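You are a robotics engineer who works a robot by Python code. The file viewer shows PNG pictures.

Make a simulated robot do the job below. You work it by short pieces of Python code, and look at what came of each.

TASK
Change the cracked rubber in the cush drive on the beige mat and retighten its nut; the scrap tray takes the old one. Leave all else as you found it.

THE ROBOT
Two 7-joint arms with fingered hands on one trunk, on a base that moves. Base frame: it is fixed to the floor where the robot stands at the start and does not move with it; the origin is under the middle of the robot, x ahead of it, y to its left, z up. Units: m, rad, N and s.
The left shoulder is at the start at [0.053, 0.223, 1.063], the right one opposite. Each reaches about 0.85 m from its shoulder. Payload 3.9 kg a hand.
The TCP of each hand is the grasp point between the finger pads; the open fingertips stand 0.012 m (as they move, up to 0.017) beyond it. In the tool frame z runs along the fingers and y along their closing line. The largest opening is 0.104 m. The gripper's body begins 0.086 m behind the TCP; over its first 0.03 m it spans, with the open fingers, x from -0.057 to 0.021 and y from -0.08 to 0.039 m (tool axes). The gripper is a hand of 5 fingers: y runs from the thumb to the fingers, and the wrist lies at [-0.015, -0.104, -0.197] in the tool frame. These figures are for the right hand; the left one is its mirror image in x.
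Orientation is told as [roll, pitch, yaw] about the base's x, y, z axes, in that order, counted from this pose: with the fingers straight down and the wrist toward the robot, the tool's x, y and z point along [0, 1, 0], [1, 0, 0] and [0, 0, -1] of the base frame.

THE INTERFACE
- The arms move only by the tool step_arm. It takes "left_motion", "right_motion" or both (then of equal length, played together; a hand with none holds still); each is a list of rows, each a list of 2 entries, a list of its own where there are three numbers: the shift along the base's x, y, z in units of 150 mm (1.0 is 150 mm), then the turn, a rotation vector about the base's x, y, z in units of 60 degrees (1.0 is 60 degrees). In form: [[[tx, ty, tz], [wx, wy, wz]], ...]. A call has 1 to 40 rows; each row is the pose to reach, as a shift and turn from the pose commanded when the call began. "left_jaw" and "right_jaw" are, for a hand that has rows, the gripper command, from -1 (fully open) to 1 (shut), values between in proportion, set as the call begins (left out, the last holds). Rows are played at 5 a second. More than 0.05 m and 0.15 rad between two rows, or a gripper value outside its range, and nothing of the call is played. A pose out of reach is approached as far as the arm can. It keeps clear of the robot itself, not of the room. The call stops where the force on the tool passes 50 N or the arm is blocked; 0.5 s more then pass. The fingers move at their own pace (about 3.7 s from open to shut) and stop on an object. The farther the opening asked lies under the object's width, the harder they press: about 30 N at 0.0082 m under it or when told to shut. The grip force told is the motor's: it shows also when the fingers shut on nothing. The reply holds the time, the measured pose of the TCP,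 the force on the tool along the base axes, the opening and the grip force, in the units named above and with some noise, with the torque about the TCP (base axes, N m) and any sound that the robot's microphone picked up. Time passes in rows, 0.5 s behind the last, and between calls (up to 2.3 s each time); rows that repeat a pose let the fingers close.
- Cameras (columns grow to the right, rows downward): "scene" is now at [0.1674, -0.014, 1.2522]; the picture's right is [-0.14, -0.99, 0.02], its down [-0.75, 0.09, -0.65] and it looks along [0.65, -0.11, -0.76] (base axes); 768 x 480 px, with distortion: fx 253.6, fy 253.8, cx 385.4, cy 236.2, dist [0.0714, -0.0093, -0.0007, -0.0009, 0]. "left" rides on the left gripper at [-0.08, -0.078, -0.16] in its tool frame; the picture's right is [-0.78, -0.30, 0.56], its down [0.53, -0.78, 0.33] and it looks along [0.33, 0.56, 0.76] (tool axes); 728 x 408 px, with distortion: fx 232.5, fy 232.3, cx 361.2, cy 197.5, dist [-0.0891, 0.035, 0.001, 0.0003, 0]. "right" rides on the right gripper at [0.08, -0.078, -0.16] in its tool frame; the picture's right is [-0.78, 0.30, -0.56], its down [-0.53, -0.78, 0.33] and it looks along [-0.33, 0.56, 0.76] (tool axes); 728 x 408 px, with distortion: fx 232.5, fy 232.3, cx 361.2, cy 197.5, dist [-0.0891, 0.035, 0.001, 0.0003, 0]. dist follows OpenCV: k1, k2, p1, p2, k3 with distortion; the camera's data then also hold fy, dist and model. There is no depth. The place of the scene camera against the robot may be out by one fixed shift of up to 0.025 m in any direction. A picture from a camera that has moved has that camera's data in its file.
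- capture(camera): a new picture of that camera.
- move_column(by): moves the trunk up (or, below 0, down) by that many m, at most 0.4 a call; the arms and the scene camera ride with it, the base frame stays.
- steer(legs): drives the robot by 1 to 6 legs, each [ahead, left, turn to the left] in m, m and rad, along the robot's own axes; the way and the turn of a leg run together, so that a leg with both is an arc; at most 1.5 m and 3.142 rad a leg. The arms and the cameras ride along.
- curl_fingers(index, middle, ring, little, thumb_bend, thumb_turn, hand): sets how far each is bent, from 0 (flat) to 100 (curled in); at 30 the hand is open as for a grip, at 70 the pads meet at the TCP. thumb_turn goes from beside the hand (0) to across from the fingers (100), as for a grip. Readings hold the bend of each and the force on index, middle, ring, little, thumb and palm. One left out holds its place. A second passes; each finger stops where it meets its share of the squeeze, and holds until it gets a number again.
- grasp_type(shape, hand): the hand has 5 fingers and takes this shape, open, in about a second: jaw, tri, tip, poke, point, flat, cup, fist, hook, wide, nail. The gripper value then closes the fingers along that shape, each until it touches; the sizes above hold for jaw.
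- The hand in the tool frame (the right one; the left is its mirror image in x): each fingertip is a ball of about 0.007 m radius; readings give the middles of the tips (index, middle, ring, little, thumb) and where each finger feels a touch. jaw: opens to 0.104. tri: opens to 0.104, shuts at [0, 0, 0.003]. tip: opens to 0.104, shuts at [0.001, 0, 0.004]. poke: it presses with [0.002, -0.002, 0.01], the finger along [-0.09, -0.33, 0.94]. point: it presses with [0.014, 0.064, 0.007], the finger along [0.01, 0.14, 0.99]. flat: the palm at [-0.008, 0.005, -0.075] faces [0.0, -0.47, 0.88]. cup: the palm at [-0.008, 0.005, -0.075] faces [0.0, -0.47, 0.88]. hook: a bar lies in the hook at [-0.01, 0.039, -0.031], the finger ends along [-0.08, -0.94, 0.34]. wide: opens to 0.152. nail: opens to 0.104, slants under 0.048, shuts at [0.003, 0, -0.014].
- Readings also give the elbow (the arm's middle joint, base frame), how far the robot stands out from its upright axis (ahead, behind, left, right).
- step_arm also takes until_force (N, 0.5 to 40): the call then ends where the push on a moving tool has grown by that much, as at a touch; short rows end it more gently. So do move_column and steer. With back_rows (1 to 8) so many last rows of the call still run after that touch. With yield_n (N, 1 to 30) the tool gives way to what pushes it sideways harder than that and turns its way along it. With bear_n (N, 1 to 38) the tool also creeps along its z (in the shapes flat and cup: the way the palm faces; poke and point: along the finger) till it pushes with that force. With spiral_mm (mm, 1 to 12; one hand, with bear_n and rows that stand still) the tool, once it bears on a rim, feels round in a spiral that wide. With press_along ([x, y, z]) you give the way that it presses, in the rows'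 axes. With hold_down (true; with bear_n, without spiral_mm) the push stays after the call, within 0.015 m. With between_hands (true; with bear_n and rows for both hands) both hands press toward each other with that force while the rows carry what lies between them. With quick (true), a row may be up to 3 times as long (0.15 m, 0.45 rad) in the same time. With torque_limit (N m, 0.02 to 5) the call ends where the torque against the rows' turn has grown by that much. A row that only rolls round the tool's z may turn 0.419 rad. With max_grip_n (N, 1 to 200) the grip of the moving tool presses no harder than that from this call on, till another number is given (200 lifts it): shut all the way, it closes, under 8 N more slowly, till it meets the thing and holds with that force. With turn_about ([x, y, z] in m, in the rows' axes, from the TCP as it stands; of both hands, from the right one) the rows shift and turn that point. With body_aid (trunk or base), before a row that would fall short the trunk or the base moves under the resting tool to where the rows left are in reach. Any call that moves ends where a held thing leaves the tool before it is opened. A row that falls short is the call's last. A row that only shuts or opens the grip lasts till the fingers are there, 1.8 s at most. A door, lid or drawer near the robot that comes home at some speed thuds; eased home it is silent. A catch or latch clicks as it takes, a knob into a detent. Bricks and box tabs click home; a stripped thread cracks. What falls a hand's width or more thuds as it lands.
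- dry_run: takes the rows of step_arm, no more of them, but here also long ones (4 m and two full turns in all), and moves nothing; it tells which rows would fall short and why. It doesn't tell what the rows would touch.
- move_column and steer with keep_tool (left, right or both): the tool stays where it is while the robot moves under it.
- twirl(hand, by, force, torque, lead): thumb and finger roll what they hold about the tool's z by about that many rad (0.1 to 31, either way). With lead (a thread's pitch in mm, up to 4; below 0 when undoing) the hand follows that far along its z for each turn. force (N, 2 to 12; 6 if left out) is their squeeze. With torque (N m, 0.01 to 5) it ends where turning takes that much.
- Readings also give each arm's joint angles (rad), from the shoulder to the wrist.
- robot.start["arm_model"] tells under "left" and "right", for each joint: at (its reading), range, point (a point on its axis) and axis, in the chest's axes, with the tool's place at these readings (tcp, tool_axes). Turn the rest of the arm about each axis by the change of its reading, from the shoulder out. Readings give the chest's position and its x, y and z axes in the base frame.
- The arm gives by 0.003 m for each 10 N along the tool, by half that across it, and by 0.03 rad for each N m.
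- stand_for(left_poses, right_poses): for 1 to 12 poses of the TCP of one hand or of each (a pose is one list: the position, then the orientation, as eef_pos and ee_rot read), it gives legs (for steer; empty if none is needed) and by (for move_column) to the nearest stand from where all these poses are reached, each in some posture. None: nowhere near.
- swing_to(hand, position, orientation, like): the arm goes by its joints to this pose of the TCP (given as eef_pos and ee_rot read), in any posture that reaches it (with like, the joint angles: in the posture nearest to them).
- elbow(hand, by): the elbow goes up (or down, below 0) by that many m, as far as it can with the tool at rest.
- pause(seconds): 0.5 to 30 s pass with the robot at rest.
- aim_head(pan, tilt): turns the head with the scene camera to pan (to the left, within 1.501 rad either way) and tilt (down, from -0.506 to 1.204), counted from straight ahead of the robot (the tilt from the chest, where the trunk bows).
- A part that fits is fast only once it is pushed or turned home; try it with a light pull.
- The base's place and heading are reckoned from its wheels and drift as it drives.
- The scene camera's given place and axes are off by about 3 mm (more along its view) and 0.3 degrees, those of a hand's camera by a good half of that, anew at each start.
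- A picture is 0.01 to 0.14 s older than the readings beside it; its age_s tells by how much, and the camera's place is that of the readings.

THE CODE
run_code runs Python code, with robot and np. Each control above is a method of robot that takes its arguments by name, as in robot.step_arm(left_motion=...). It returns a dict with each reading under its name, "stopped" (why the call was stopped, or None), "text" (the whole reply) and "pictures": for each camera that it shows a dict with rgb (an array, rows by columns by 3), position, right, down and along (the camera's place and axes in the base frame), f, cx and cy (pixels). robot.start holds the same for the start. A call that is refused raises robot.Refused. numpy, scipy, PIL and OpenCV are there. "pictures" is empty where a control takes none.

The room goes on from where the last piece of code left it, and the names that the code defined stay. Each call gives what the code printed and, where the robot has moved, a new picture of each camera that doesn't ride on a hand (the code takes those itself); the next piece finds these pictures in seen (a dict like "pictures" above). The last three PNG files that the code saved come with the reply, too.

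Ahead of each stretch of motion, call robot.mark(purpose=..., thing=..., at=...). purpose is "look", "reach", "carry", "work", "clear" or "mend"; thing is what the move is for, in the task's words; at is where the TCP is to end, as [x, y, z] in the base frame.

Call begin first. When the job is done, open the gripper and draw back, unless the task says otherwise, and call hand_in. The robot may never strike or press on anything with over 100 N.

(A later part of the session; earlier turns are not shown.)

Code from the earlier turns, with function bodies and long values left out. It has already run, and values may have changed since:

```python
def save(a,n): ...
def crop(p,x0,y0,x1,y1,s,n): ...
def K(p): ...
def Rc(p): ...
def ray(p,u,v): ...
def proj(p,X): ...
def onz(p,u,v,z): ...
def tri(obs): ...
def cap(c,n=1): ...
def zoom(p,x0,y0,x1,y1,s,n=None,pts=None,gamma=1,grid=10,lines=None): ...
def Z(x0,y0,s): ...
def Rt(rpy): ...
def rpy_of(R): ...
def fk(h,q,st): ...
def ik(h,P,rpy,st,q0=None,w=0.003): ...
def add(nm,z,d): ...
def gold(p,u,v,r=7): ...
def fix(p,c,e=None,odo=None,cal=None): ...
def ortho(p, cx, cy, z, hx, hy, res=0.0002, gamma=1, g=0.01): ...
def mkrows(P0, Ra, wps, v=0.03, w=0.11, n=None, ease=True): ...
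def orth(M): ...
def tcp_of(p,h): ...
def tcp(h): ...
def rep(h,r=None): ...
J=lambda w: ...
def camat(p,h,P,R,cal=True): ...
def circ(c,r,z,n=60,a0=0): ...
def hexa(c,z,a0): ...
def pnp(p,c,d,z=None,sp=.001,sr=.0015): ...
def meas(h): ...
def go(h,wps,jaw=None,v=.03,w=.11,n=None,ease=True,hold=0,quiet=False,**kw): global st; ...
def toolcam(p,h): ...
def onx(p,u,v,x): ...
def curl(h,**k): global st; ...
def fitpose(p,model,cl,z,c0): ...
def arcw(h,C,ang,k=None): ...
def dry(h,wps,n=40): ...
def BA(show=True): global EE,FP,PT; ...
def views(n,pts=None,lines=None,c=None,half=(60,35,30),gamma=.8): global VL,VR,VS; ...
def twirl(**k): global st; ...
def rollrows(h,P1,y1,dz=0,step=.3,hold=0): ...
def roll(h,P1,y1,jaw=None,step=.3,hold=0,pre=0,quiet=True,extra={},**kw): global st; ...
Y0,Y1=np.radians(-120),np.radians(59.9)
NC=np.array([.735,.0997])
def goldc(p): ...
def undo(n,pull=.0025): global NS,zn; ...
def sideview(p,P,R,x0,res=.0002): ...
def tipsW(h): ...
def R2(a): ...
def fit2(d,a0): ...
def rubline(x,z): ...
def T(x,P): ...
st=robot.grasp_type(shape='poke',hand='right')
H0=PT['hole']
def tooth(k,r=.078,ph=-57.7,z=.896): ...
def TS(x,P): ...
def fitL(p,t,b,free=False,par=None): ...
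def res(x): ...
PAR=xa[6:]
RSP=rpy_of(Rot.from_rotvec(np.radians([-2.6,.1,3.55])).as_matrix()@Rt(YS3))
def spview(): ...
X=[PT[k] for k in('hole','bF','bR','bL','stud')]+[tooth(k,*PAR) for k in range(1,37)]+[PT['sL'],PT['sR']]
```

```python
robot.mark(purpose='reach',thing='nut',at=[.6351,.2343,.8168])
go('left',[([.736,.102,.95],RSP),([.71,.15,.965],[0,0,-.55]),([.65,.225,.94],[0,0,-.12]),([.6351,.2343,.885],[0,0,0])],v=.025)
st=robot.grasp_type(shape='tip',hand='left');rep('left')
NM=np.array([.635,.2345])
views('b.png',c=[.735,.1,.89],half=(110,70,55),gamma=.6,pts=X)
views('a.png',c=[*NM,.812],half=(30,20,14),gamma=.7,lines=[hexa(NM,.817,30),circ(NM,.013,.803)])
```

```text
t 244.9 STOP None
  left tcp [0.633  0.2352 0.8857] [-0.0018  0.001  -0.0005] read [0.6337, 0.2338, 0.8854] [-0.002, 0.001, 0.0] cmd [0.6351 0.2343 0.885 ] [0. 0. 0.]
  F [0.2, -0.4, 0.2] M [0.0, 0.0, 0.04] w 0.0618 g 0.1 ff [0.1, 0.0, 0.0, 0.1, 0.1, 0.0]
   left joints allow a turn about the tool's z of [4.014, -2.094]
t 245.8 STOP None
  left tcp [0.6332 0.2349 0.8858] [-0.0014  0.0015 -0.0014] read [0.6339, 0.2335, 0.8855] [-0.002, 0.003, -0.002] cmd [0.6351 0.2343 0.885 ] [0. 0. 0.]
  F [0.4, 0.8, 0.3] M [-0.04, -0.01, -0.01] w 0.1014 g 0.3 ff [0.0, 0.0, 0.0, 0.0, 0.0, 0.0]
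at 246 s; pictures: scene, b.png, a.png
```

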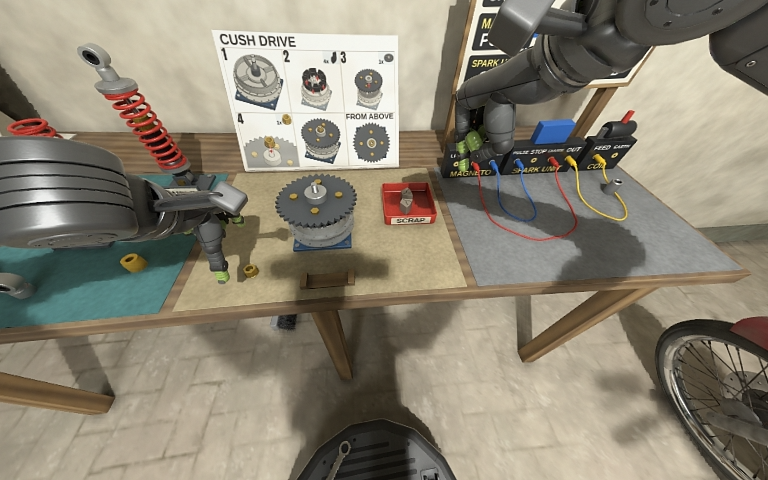

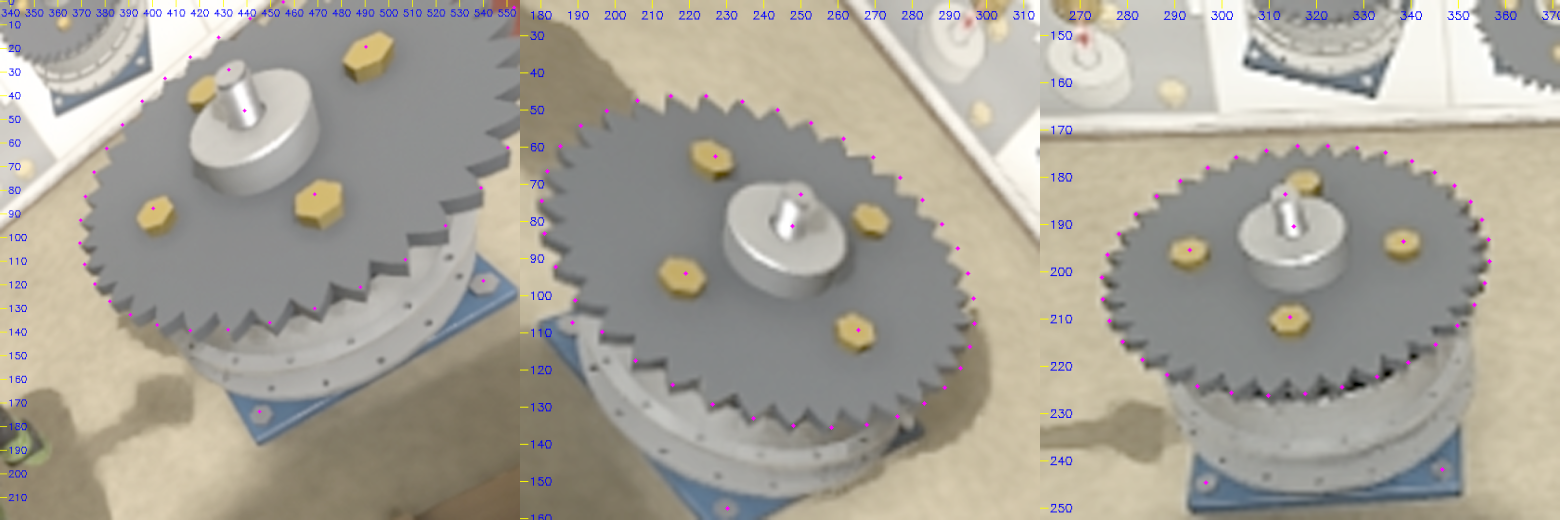

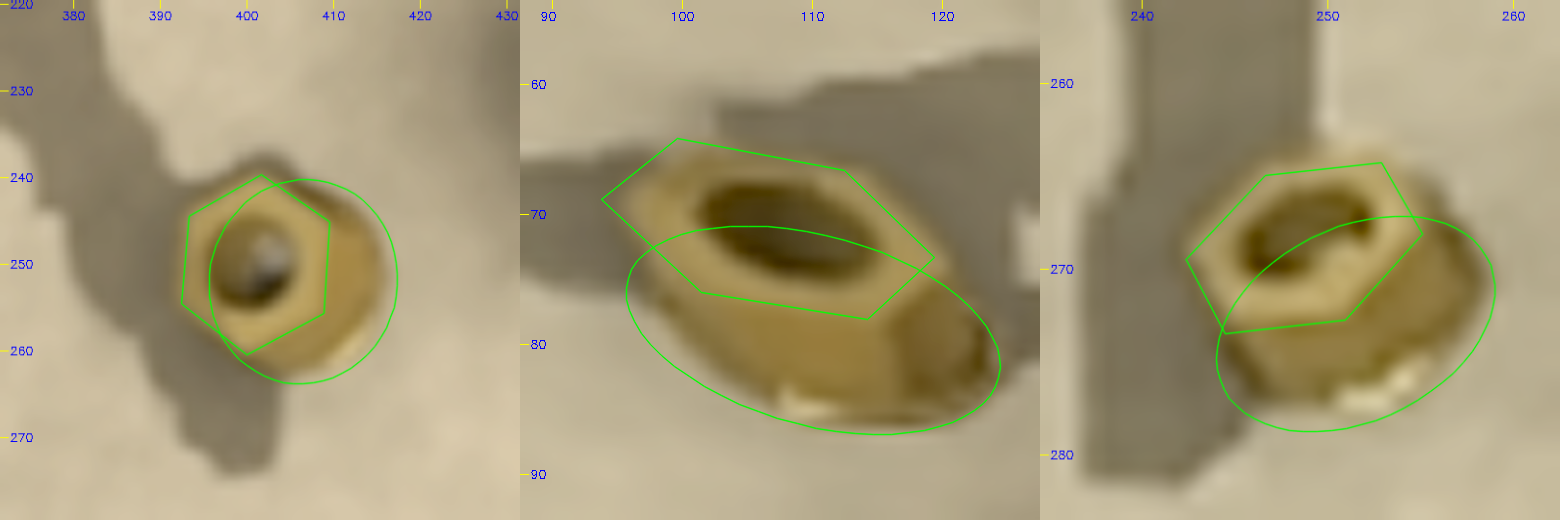

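```python
go('left',[([.6358,.2343,.8168],[0,0,0])],jaw=J(.032),n=13,max_grip_n=6,until_force=6)
print(tipsW('left')[[0,4]],st['left_fingertips'])
views('a.png',c=[*NM,.812],half=(40,25,16),gamma=.7,lines=[hexa(NM,.817,30)])
```

```text
t 249.1 STOP None
  left tcp [0.6362 0.2362 0.8183] [-0.0023  0.0005 -0.0013] read [0.6349, 0.234, 0.8178] [-0.002, 0.003, -0.002] cmd [0.6358 0.2343 0.8168] [0. 0. 0.]
  F [-0.2, 0.1, 0.3] M [-0.02, -0.02, -0.01] w 0.0333 g 0.0 ff [0.0, 0.0, 0.0, 0.1, 0.0, 0.0]
   left joints allow a turn about the tool's z of [4.014, -1.745]
[[0.6576 0.2344 0.8133]
 [0.611  0.2354 0.8152]] [[-0.0007, 0.0221, 0.0047], [0.0095, -0.004, -0.0471], [0.0253, -0.0069, -0.0553], [0.0359, -0.0081, -0.0616], [0.0003, -0.0246, 0.0029]]
at 249 s; pictures: scene, a.png
```

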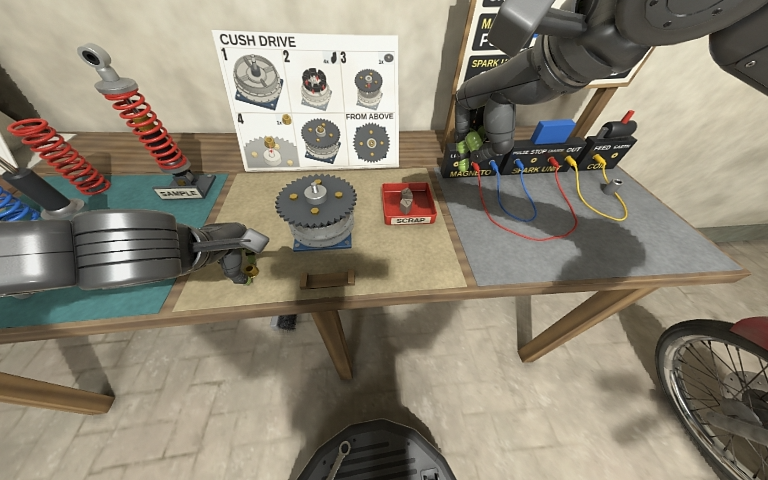

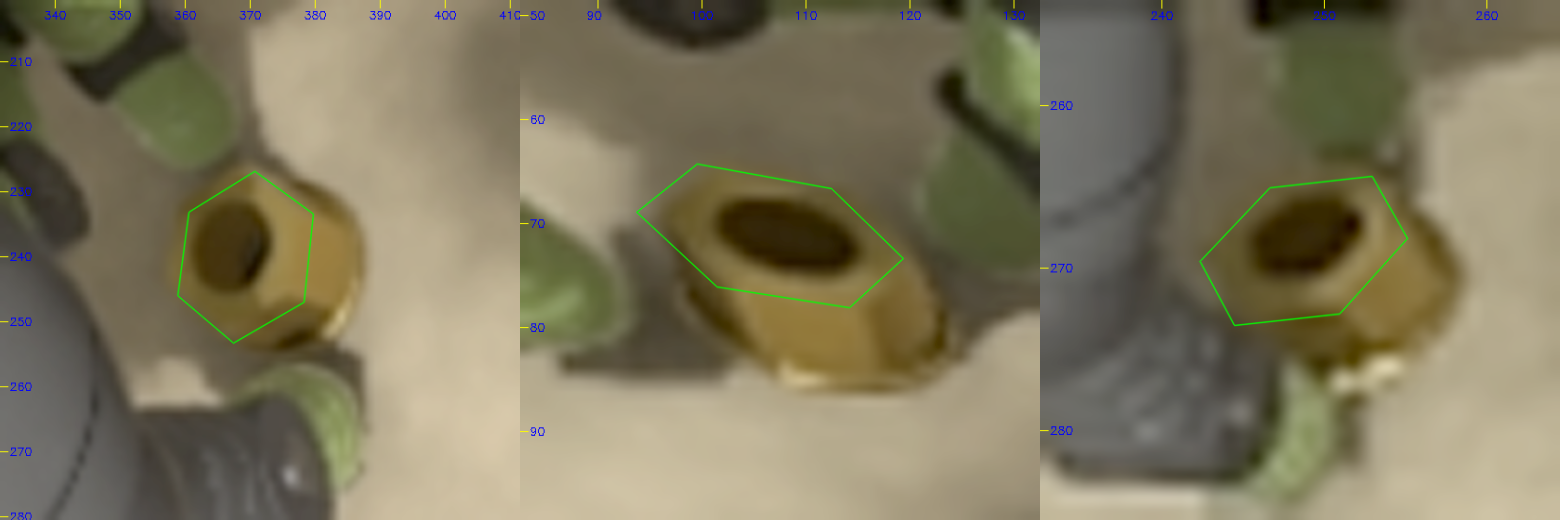

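```python
go('left',[([.6358,.2343,.8155],[0,0,0])],jaw=1,n=1,hold=5,max_grip_n=6)
print(st['left_fingertips'][0],st['left_fingertips'][4])
views('a.png',c=[*NM,.812],half=(40,25,16),gamma=.7,lines=[hexa(NM,.817,30)])
ff=st['left_finger forces']
if ff[0]>3 and ff[4]>3 and .014<st['left_width']<.023:
    robot.mark(purpose='carry',thing='nut',at=[.735,.1,.93])
    go('left',[([.637,.233,.87],[0,0,0]),([.655,.205,.945],[0,0,0]),([.71,.13,.968],[0,0,0]),([.735,.0997,.957],[0,0,0]),([.735,.0997,.946],[0,0,0])],v=.02)
    print(st['left_fingertips'][0],st['left_fingertips'][4])
    zt=meas('left')[0][2]+.0005
    views('b.png',c=[.7347,.1,.933],half=(40,22,18),gamma=.7,lines=[hexa(H0,zt,30),circ(H0,.006,zt),circ(H0,.021,.9112),circ(H0,.006,.9277)])
    views('c.png',c=[.7347,.1,.933],half=(40,22,18),gamma=.7)
```

```text
t 250.8 STOP None
  left tcp [0.6342 0.2349 0.8161] [-0.0017  0.0018 -0.0023] read [0.636, 0.2345, 0.8165] [-0.002, 0.003, -0.002] cmd [0.6358 0.2343 0.8155] [0. 0. 0.]
  F [0.3, 0.7, 0.0] M [0.01, 0.01, -0.02] w 0.0181 g 6.1 ff [5.2, 0.0, 0.0, 0.0, 5.2, 0.1]
   left_mean force [0.03, -0.03, 0.02]
   left_touch [[0.0002, 0.0108, 0.0039], None, None, None, [-0.0005, -0.0096, 0.0021]]
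   right_mean force [-0.1, 0.1, -0.1]
   left joints allow a turn about the tool's z of [4.014, -1.745]
[-0.0008, 0.0142, 0.0041] [-0.0002, -0.0152, 0.0018]
t 255.7 STOP None
  left tcp [0.7354 0.1004 0.9481] [ 0.0007 -0.0037 -0.0024] read [0.7341, 0.0999, 0.9462] [0.002, 0.0, 0.001] cmd [0.735  0.0997 0.946 ] [0. 0. 0.]
  F [0.2, 0.5, -0.1] M [0.02, -0.03, 0.01] w 0.0185 g 5.3 ff [5.0, 0.1, 0.0, 0.0, 4.9, 0.0]
   left_touch [[-0.0012, 0.0095, 0.0036], None, None, None, [-0.001, -0.0081, 0.0023]]
   left joints allow a turn about the tool's z of [2.618, -2.094]
[-0.0012, 0.014, 0.004] [-0.0009, -0.0147, 0.0013]
at 256 s; pictures: scene, a.png, b.png, c.png
```

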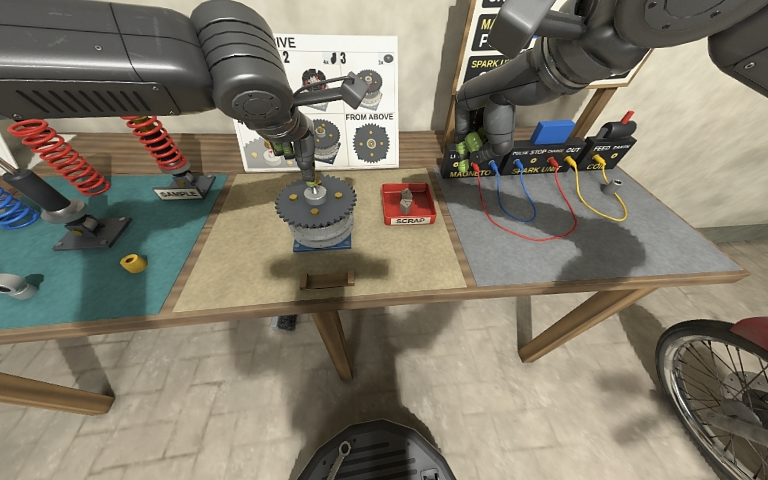

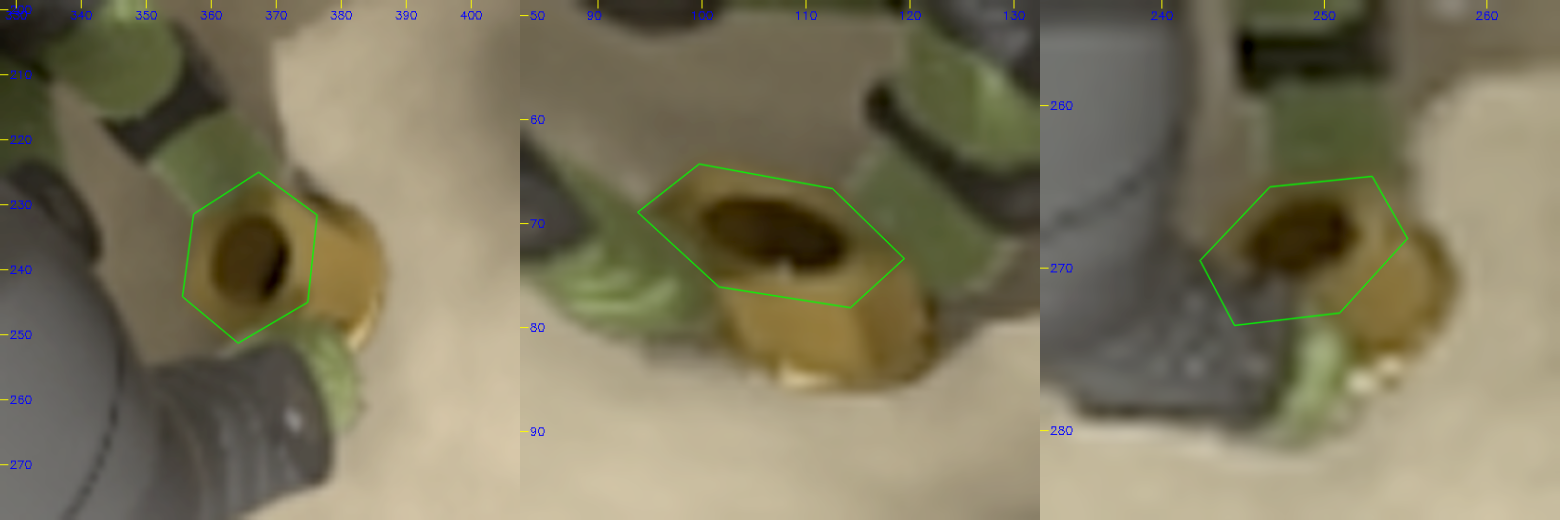

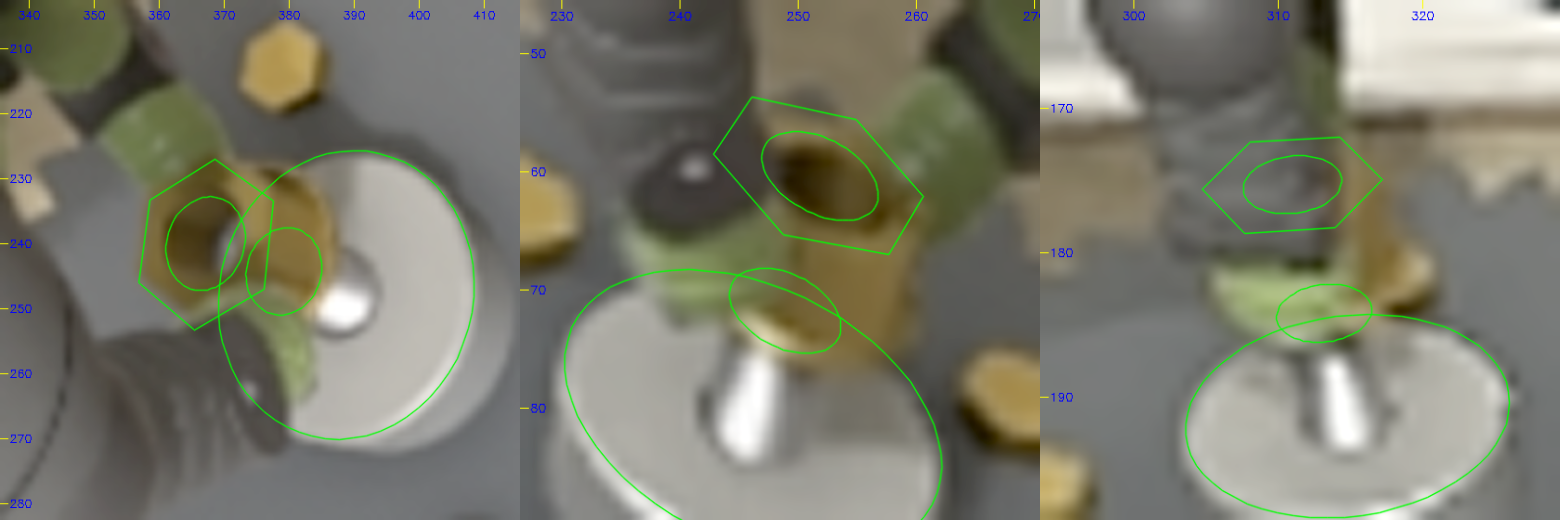

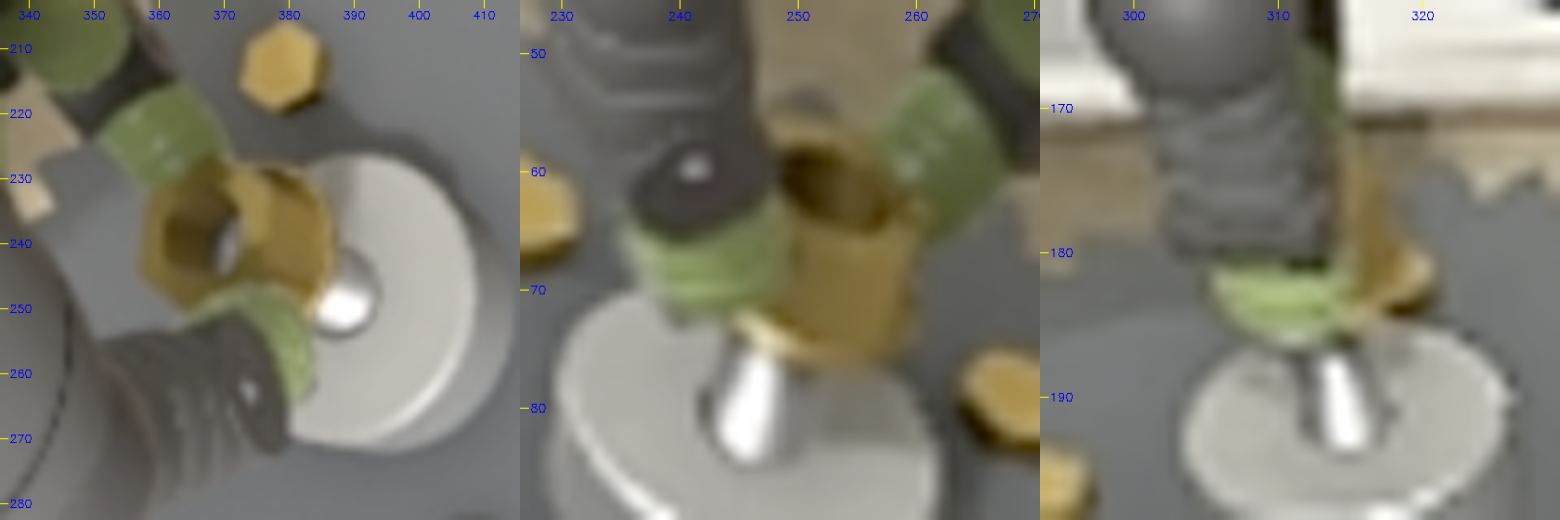

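```python
def darkc(p,u,v,r):
    a=p['rgb'][int(v)-r:int(v)+r+1,int(u)-r:int(u)+r+1].astype(float).sum(2);return a
Xh,e=tri([(VL,366.5,238.6),(VR,253.3,61.4)]);print(Xh,e,meas('left')[0])
for z in(.9465,.9475,.9485):print(z,onz(VL,366.5,238.6,z),onz(VR,253.3,61.4,z))
views('b.png',c=[.7347,.1,.937],half=(25,16,12),gamma=.7,lines=[hexa(Xh,Xh[2],30),circ(Xh,.0055,Xh[2]),circ(Xh,.012,Xh[2]-.014),circ(H0,.021,.9112)])
```

```text
[0.7378 0.1012 0.9445] [array([ 0.4, -0.6]), array([-0.4, -0.3])] [0.7347 0.1002 0.9471]
0.9465 [0.7365 0.1007 0.9465] [0.7363 0.0991 0.9465]
0.9475 [0.736  0.1002 0.9475] [0.7354 0.0984 0.9475]
0.9485 [0.7356 0.0997 0.9485] [0.7345 0.0976 0.9485]
at 256 s; pictures: b.png
```

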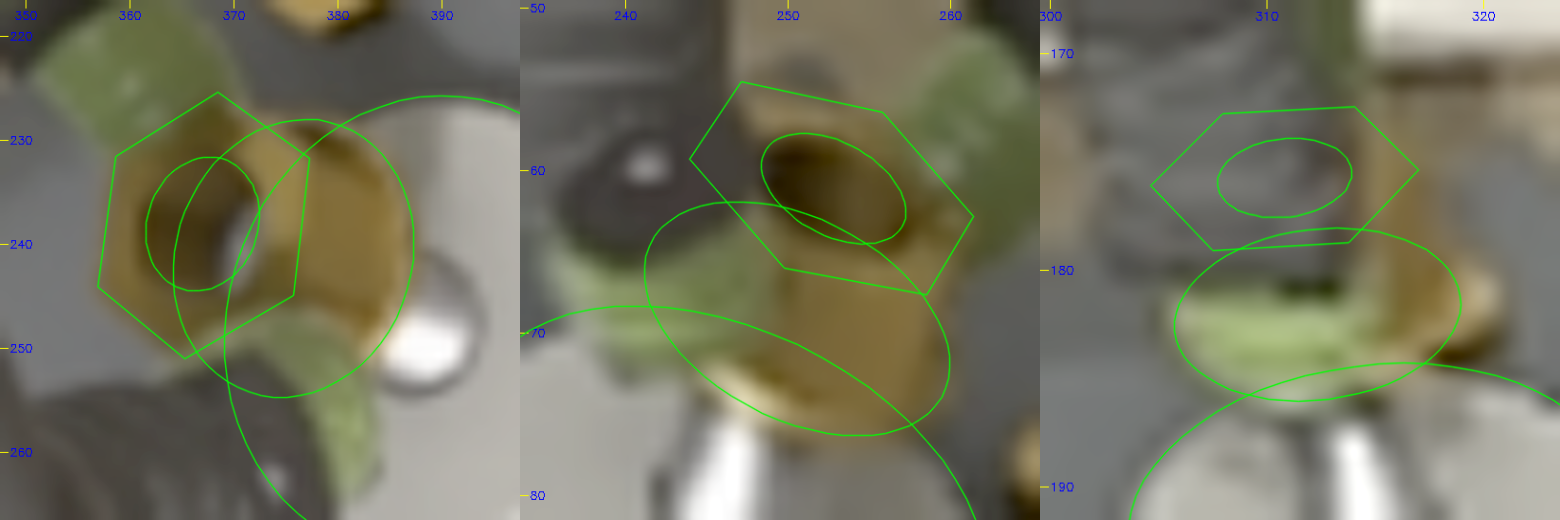

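```python
go('left',[([.7339,.1004,.942],[0,0,0]),([.7339,.1004,.926],[0,0,0])],v=.0016,ease=False,until_force=2)
print(st.get('left_touch'))
def nutview(n='b.png',a0=30,zt=None):
    zt=zt or meas('left')[0][2]+.0005
    views(n,c=[.7347,.1,zt-.008],half=(32,18,14),gamma=.7,lines=[hexa(H0,zt,a0),circ(H0,.0055,zt),circ(H0,.012,zt-.014),circ(H0,.021,.9112)])
    views('c.png',c=[.7347,.1,zt-.008],half=(32,18,14),gamma=.7)
nutview()
```

```text
t 258.7 STOP stopped in row 12 (left hand): the force on the tool changed by as much as was asked; the commanded pose now lies on the row's line, as far along as the tool got
  left tcp [0.7337 0.1002 0.9309] [ 0.0021 -0.0025 -0.0016] read [0.7328, 0.0992, 0.9306] [0.002, 0.0, 0.001] cmd [0.7333 0.0997 0.9307] [ 0.0021 -0.0012 -0.0003]
  F [-0.1, -0.9, 0.2] M [-0.01, 0.02, 0.01] w 0.0184 g 6.0 ff [5.3, 0.0, 0.0, 0.0, 5.1, 0.0]
   left_touch [[-0.0008, 0.0092, 0.0032], None, None, None, [0.0, -0.0092, 0.0021]]
   left joints allow a turn about the tool's z of [2.618, -2.094]
   stopped in row 12 (left hand) the force on the tool changed by as much as was asked; the commanded pose now lies on the row's line, as far along as the tool got
[[-0.0008, 0.0092, 0.0032], None, None, None, [0.0, -0.0092, 0.0021]]
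at 259 s; pictures: scene, b.png, c.png
```

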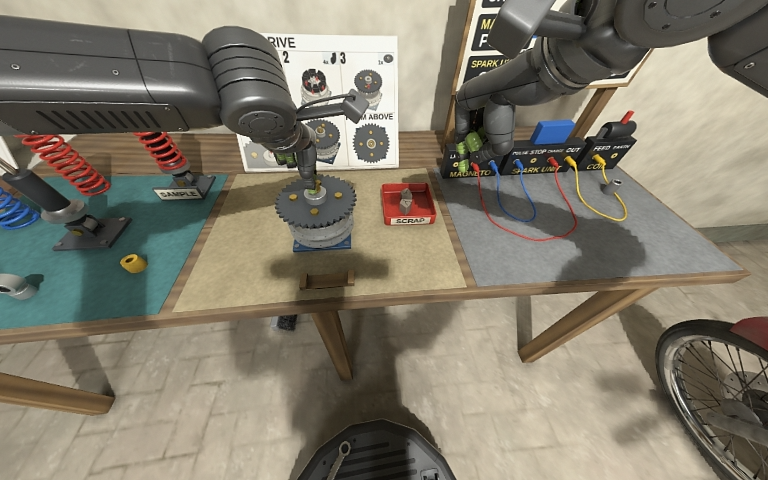

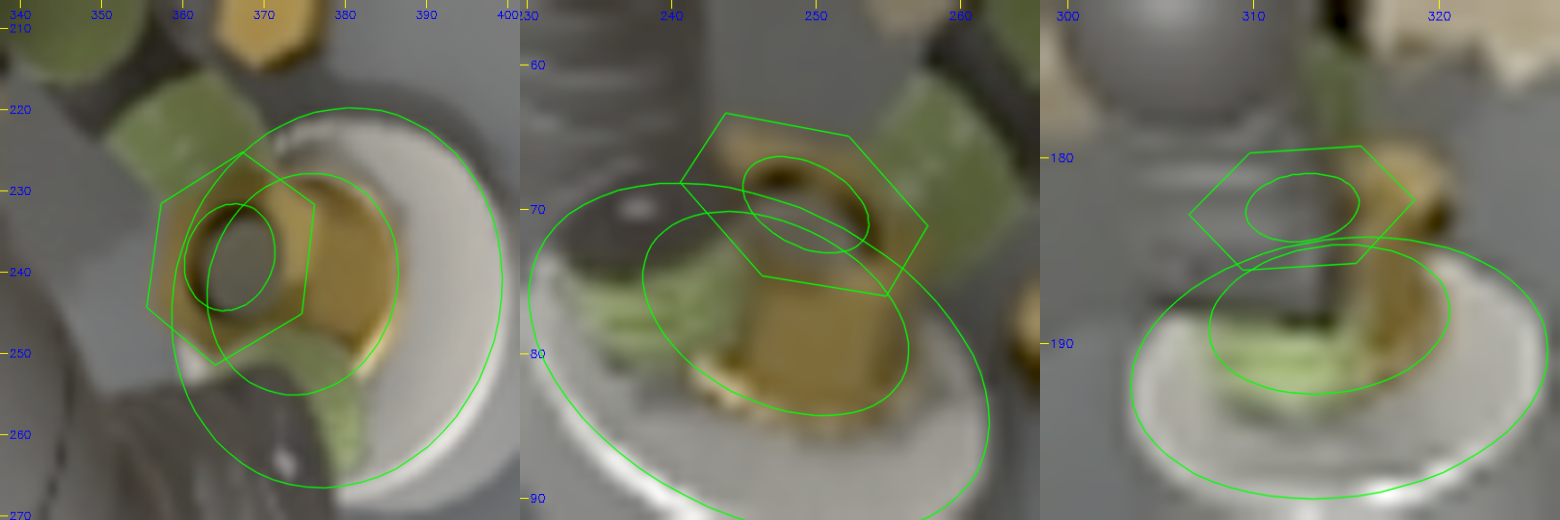

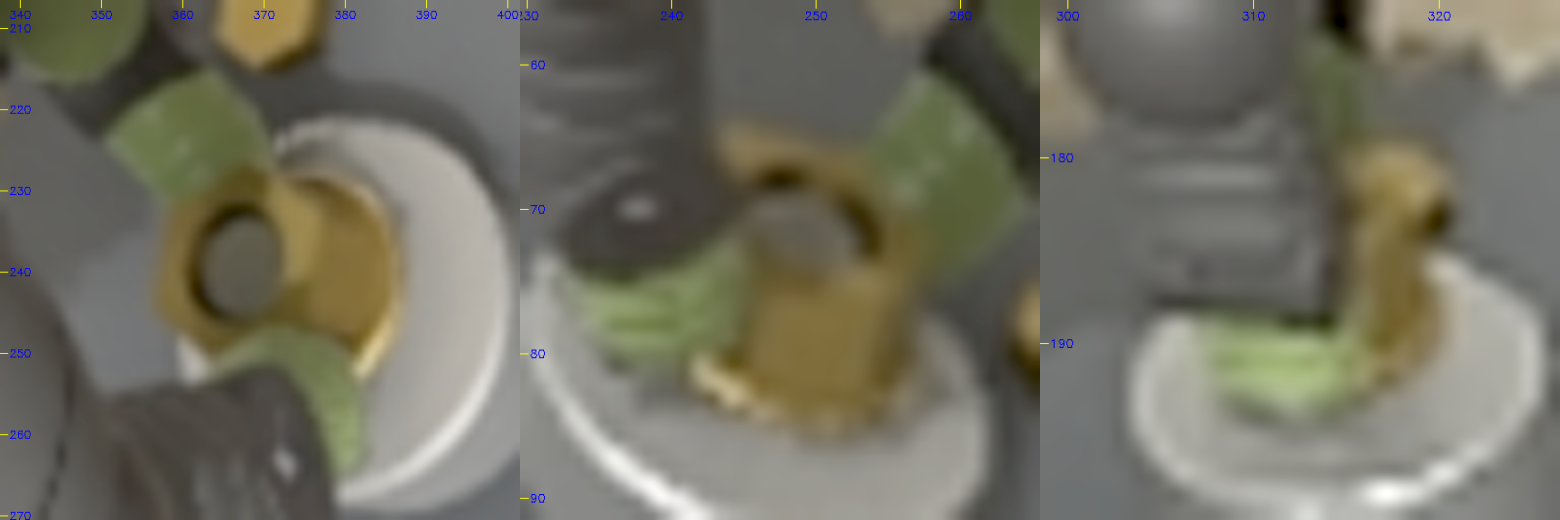

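```python
print(Y0,Y1,NC)
robot.mark(purpose='work',thing='nut',at=[.735,.1,.9245])
roll('left',[.735,.1000,.9283],Y0,step=.25,quiet=False)
nutview(zt=.9295)
```

```text
-2.0943951023931953 1.0454522219446034 [0.735  0.0997]
t 261.2 STOP None
  left tcp [0.7332 0.1006 0.9297] [-0.0028 -0.009  -2.0986] read [0.7329, 0.0994, 0.9293] [-0.003, -0.01, -2.098] cmd [0.735  0.1    0.9283] [ 0.      0.     -2.0944]
  F [1.2, -2.1, 2.7] M [0.01, 0.03, -0.02] w 0.0188 g 5.8 ff [6.3, 0.0, 0.0, 0.0, 4.1, 0.0]
   left_touch [[-0.0004, 0.0111, 0.0043], None, None, None, [0.0009, -0.0081, 0.002]]
   left joints allow a turn about the tool's z of [0.524, -4.189]
at 261 s; pictures: scene, b.png, c.png
```

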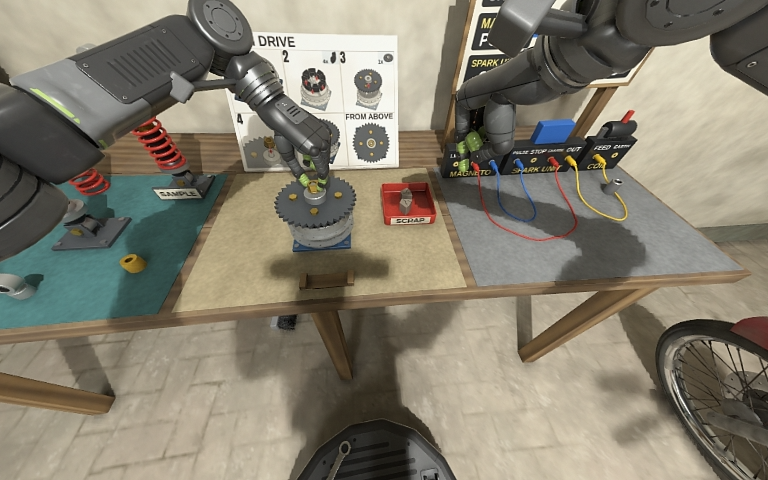

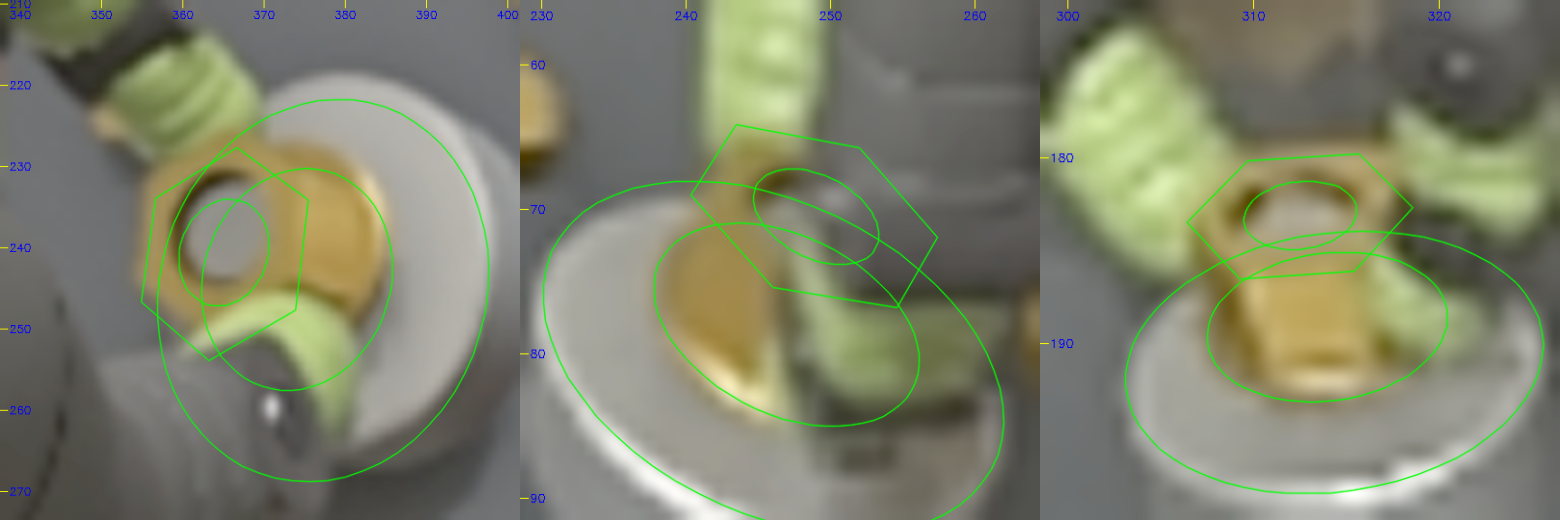

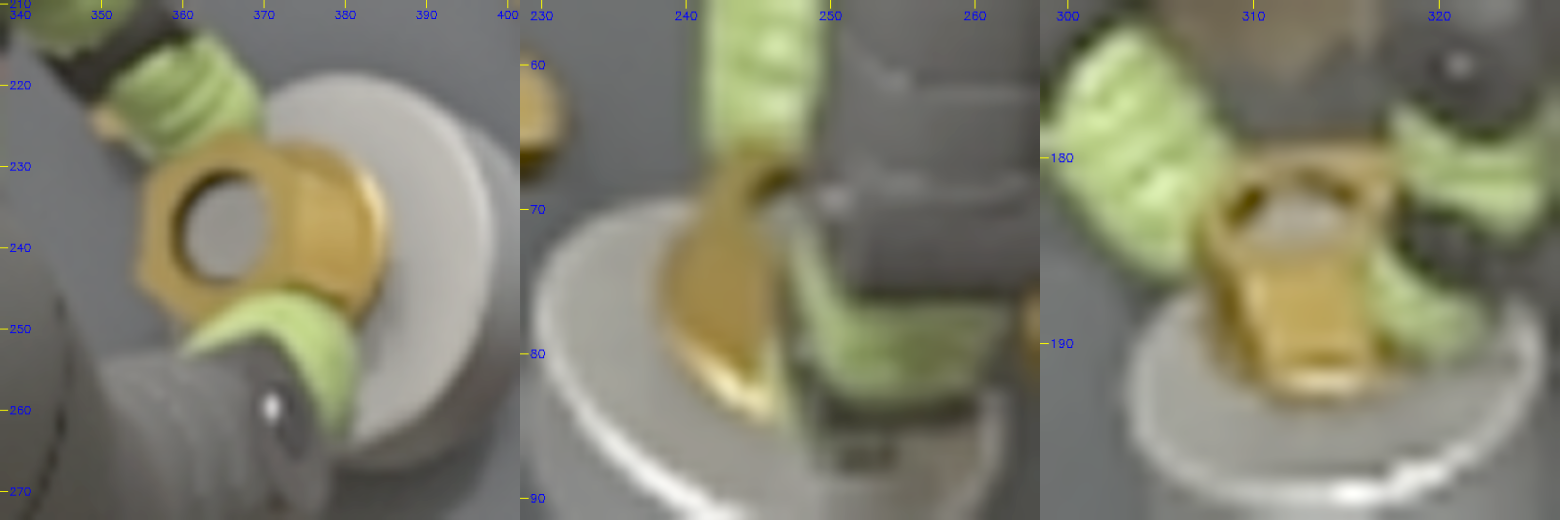

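```python
NA=np.array([.7328,.0997]);NB=np.array([.7355,.0992]);zn=.9288;NP=[]
def stroke(tl=None):
    global zn
    roll('left',[*NA,zn],Y1,jaw=J(.031),pre=2,step=.38)
    if st['stopped']: return False
    go('left',[([*NA,zn],[0,0,Y1])],jaw=1,n=1,hold=3,quiet=True,max_grip_n=6)
    print('grip',st['left_width'],st['left_force'],st['left_finger forces'],st.get('left_touch'))
    if st['stopped'] or not(.016<st['left_width']<.0235): return False
    zn-=.000625
    roll('left',[*NB,zn-.0004],Y0,step=.3)
    print('end ',st['left_width'],st['left_force'],st['left_moment'],st['left_finger forces'],st.get('left_touch'),meas('left')[0])
    NP.append((fix(cap('left',4),'L'),fix(cap('scene',4),'S')))
    return not st['stopped']
def npview(k=4):
    save(np.vstack([np.hstack([zoom(l,345,215,405,275,6,gamma=.7) for l,s in NP[-k:]]),np.hstack([zoom(s,299,173,329,203,12,gamma=.7) for l,s in NP[-k:]])]),'a.png')
NP.append((VL,VS))
for i in range(3):
    if not stroke(): break
npview()
```

```text
grip 0.0145 [0.3, 0.5, 0.6] [6.4, 0.0, 0.0, 0.0, 6.0, 0.0] [[-0.001, 0.0081, 0.0038], None, None, None, [-0.0006, -0.011, 0.0029]]
at 267 s; pictures: scene, a.png
```

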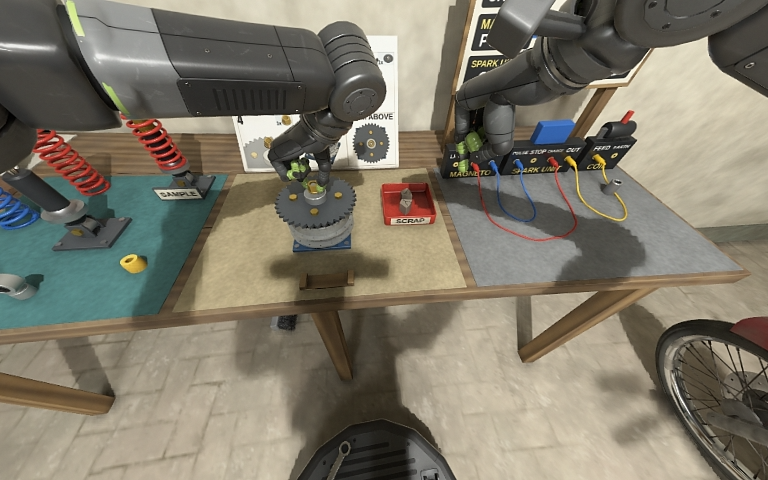

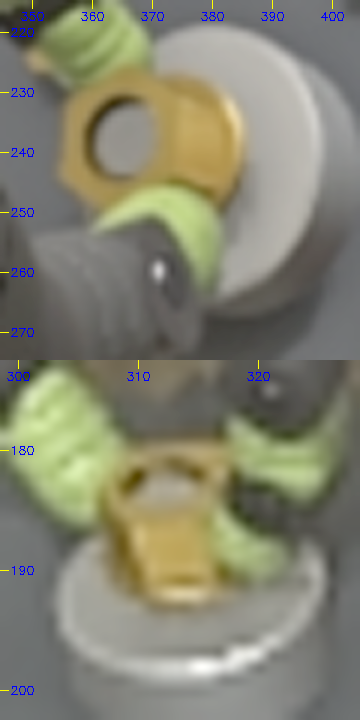

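```python
def regrip():
    roll('left',[*NA,zn],Y1,jaw=J(.031),pre=2,step=.38)
    if st['stopped']: return False
    go('left',[([*NA,zn],[0,0,Y1])],jaw=1,n=1,hold=3,quiet=True,max_grip_n=6)
    t=st.get('left_touch');print('grip',st['left_width'],st['left_force'],st['left_finger forces'],t)
    return not st['stopped'] and t and t[0] and t[4] and .014<t[0][1]-t[4][1]<.026
def turn():
    global zn
    zn-=.000625
    roll('left',[*NB,zn-.0004],Y0,step=.3)
    print('end ',st['left_width'],st['left_force'],st['left_moment'],st['left_finger forces'],st.get('left_touch'),meas('left')[0])
    NP.append((fix(cap('left',4),'L'),fix(cap('scene',4),'S')))
    return not st['stopped']
ok=turn()
for i in range(2):
    ok=ok and regrip() and turn()
npview()
```

```text
end  0.0128 [-1.8, -2.1, 0.1] [-0.01, 0.05, 0.03] [8.6, 0.0, 0.0, 0.0, 4.5, 0.0] [[-0.0009, 0.0099, 0.0051], None, None, None, [0.0, -0.009, 0.0024]] [0.7348 0.0984 0.9285]
grip 0.0161 [-0.5, 0.2, -0.1] [5.5, 0.0, 0.0, 0.0, 4.8, 0.0] [[-0.0013, 0.0094, 0.0045], None, None, None, [-0.0001, -0.0107, 0.0028]]
end  0.0149 [0.4, -4.5, 0.0] [-0.03, -0.02, 0.03] [7.0, 0.0, 0.1, 0.0, 3.1, 0.0] [[-0.0015, 0.0103, 0.0038], None, None, None, [0.0013, -0.009, 0.0036]] [0.7343 0.0985 0.9283]
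grip 0.0187 [0.8, -1.0, 0.1] [5.0, 0.1, 0.0, 0.0, 4.8, 0.0] [[-0.0008, 0.0088, 0.0034], None, None, None, [-0.0002, -0.0099, 0.002]]
end  0.0141 [-1.9, -1.1, 1.7] [0.01, 0.02, 0.02] [6.4, 0.1, 0.0, 0.0, 4.5, 0.0] [[-0.0014, 0.0114, 0.0039], None, None, None, [0.0016, -0.0092, 0.0032]] [0.7341 0.0994 0.928 ]
at 290 s; pictures: scene, a.png
```

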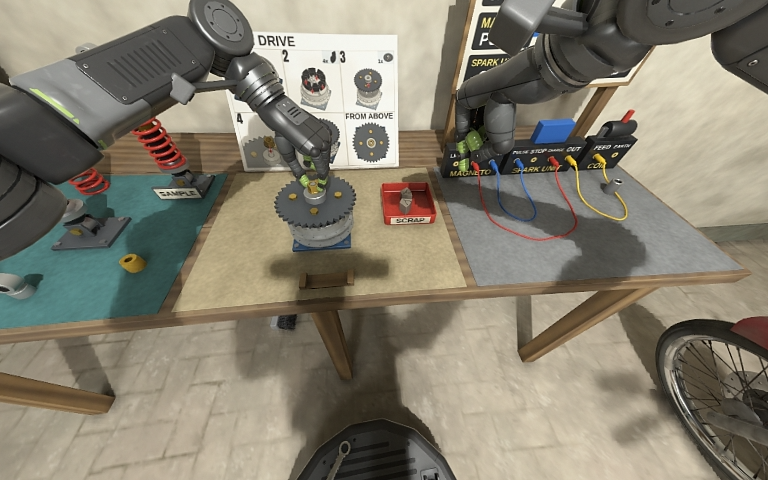

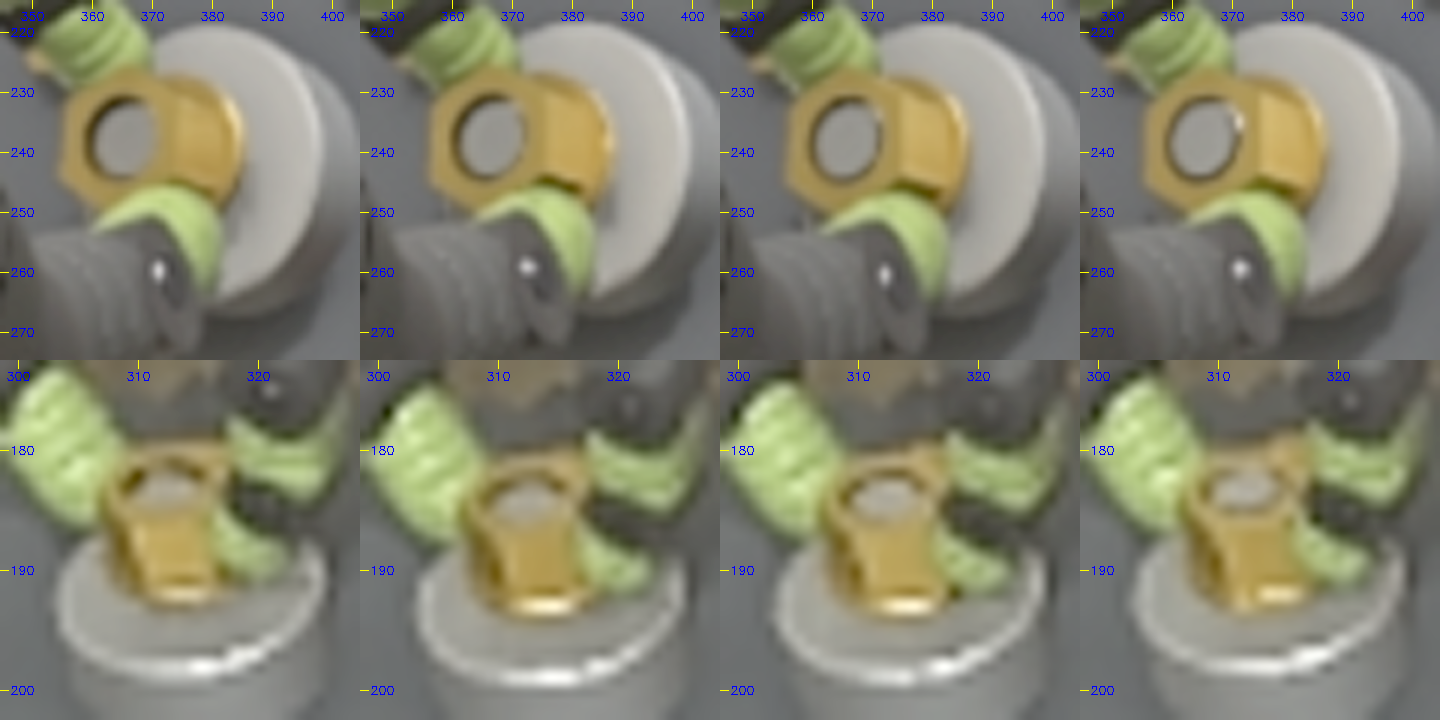

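```python
NB=np.array([.7351,.0982])
def turn(**kw):
    global zn
    zn-=.000625
    roll('left',[*NB,zn-.0004],Y0,step=.3 if not kw else .22,**kw)
    print('end ',st['left_width'],st['left_force'],st['left_moment'],st['left_finger forces'],st.get('left_touch'),meas('left')[0],st['left_ee_rot'])
    NP.append((fix(cap('left',4),'L'),fix(cap('scene',4),'S')))
    return not st['stopped']
ok=True
for i in range(2):
    ok=ok and regrip() and turn()
ok=ok and regrip() and turn(torque_limit=.06)
npview()
```

```text
grip 0.0124 [-0.3, 2.2, 1.0] [7.3, 0.1, 0.0, 0.0, 5.5, 0.0] [[-0.0016, 0.0082, 0.005], None, None, None, [0.0005, -0.0111, 0.0019]]
end  0.0119 [0.4, -4.0, 0.0] [0.0, 0.0, 0.03] [7.9, 0.0, 0.0, 0.0, 5.0, 0.0] [[-0.0011, 0.0091, 0.0042], None, None, None, [-0.0004, -0.01, 0.003]] [0.7341 0.0976 0.9269] [-0.002, -0.001, -2.094]
grip 0.0136 [-0.1, 1.0, -0.1] [6.1, 0.0, 0.0, 0.1, 5.6, 0.0] [[-0.0008, 0.0079, 0.0039], None, None, None, [0.001, -0.0111, 0.0023]]
end  0.0138 [0.5, -2.6, 0.1] [-0.03, -0.01, 0.03] [7.1, 0.0, 0.1, 0.0, 4.5, 0.0] [[-0.0012, 0.0102, 0.0048], None, None, None, [0.0003, -0.0099, 0.003]] [0.7342 0.0987 0.9268] [0.0, -0.001, -2.098]
grip 0.0141 [0.3, 0.2, 0.0] [5.3, 0.0, 0.0, 0.1, 5.4, 0.1] [[-0.0014, 0.0087, 0.0041], None, None, None, [-0.0004, -0.0106, 0.0028]]
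end  0.0135 [-0.5, -1.6, -0.1] [-0.01, 0.03, -0.01] [6.2, 0.0, 0.1, 0.0, 4.6, 0.0] [[-0.0009, 0.0099, 0.0057], None, None, None, [0.0004, -0.0105, 0.0027]] [0.7352 0.0986 0.9263] [0.0, 0.0, -2.096]
at 319 s; pictures: scene, a.png
```

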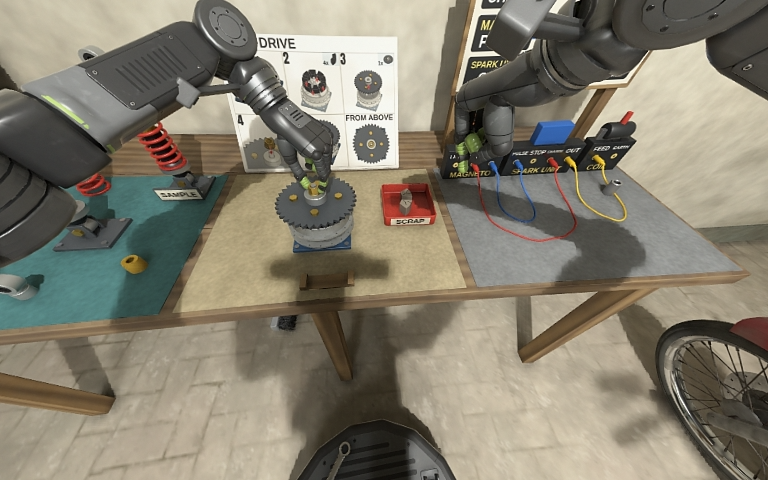

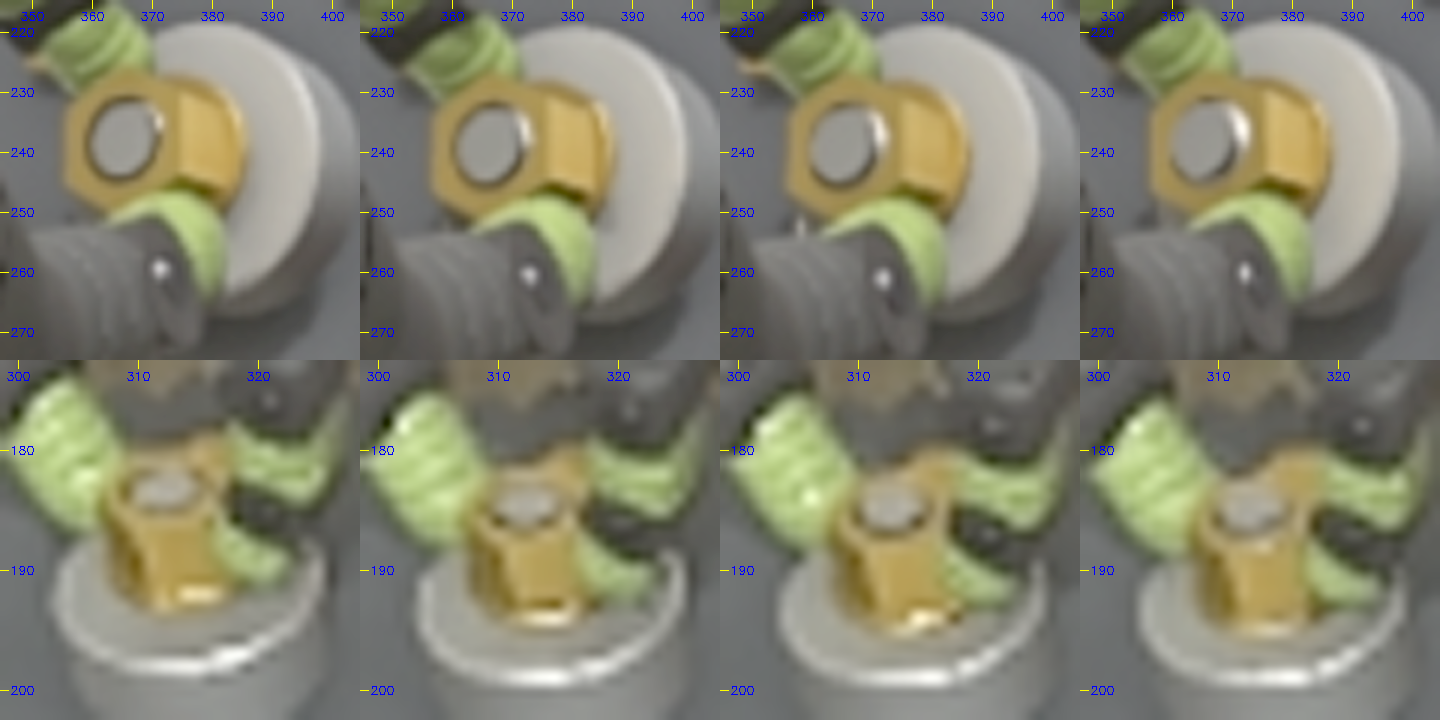

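```python
ok=regrip() and turn(torque_limit=.06)
npview()
nutview(zt=.9252)
```

```text
grip 0.0163 [0.2, -0.6, 0.7] [5.5, 0.1, 0.0, 0.0, 6.2, 0.0] [[-0.0005, 0.0095, 0.0037], None, None, None, [0.001, -0.0103, 0.003]]
end  0.0145 [-1.0, -0.3, 0.4] [-0.06, 0.02, 0.06] [6.9, 0.0, 0.1, 0.1, 5.3, 0.0] [[-0.0007, 0.0103, 0.0051], None, None, None, [0.0009, -0.0097, 0.0019]] [0.734  0.0978 0.9249] [0.0, -0.002, -2.095]
at 329 s; pictures: scene, a.png, b.png, c.png
```

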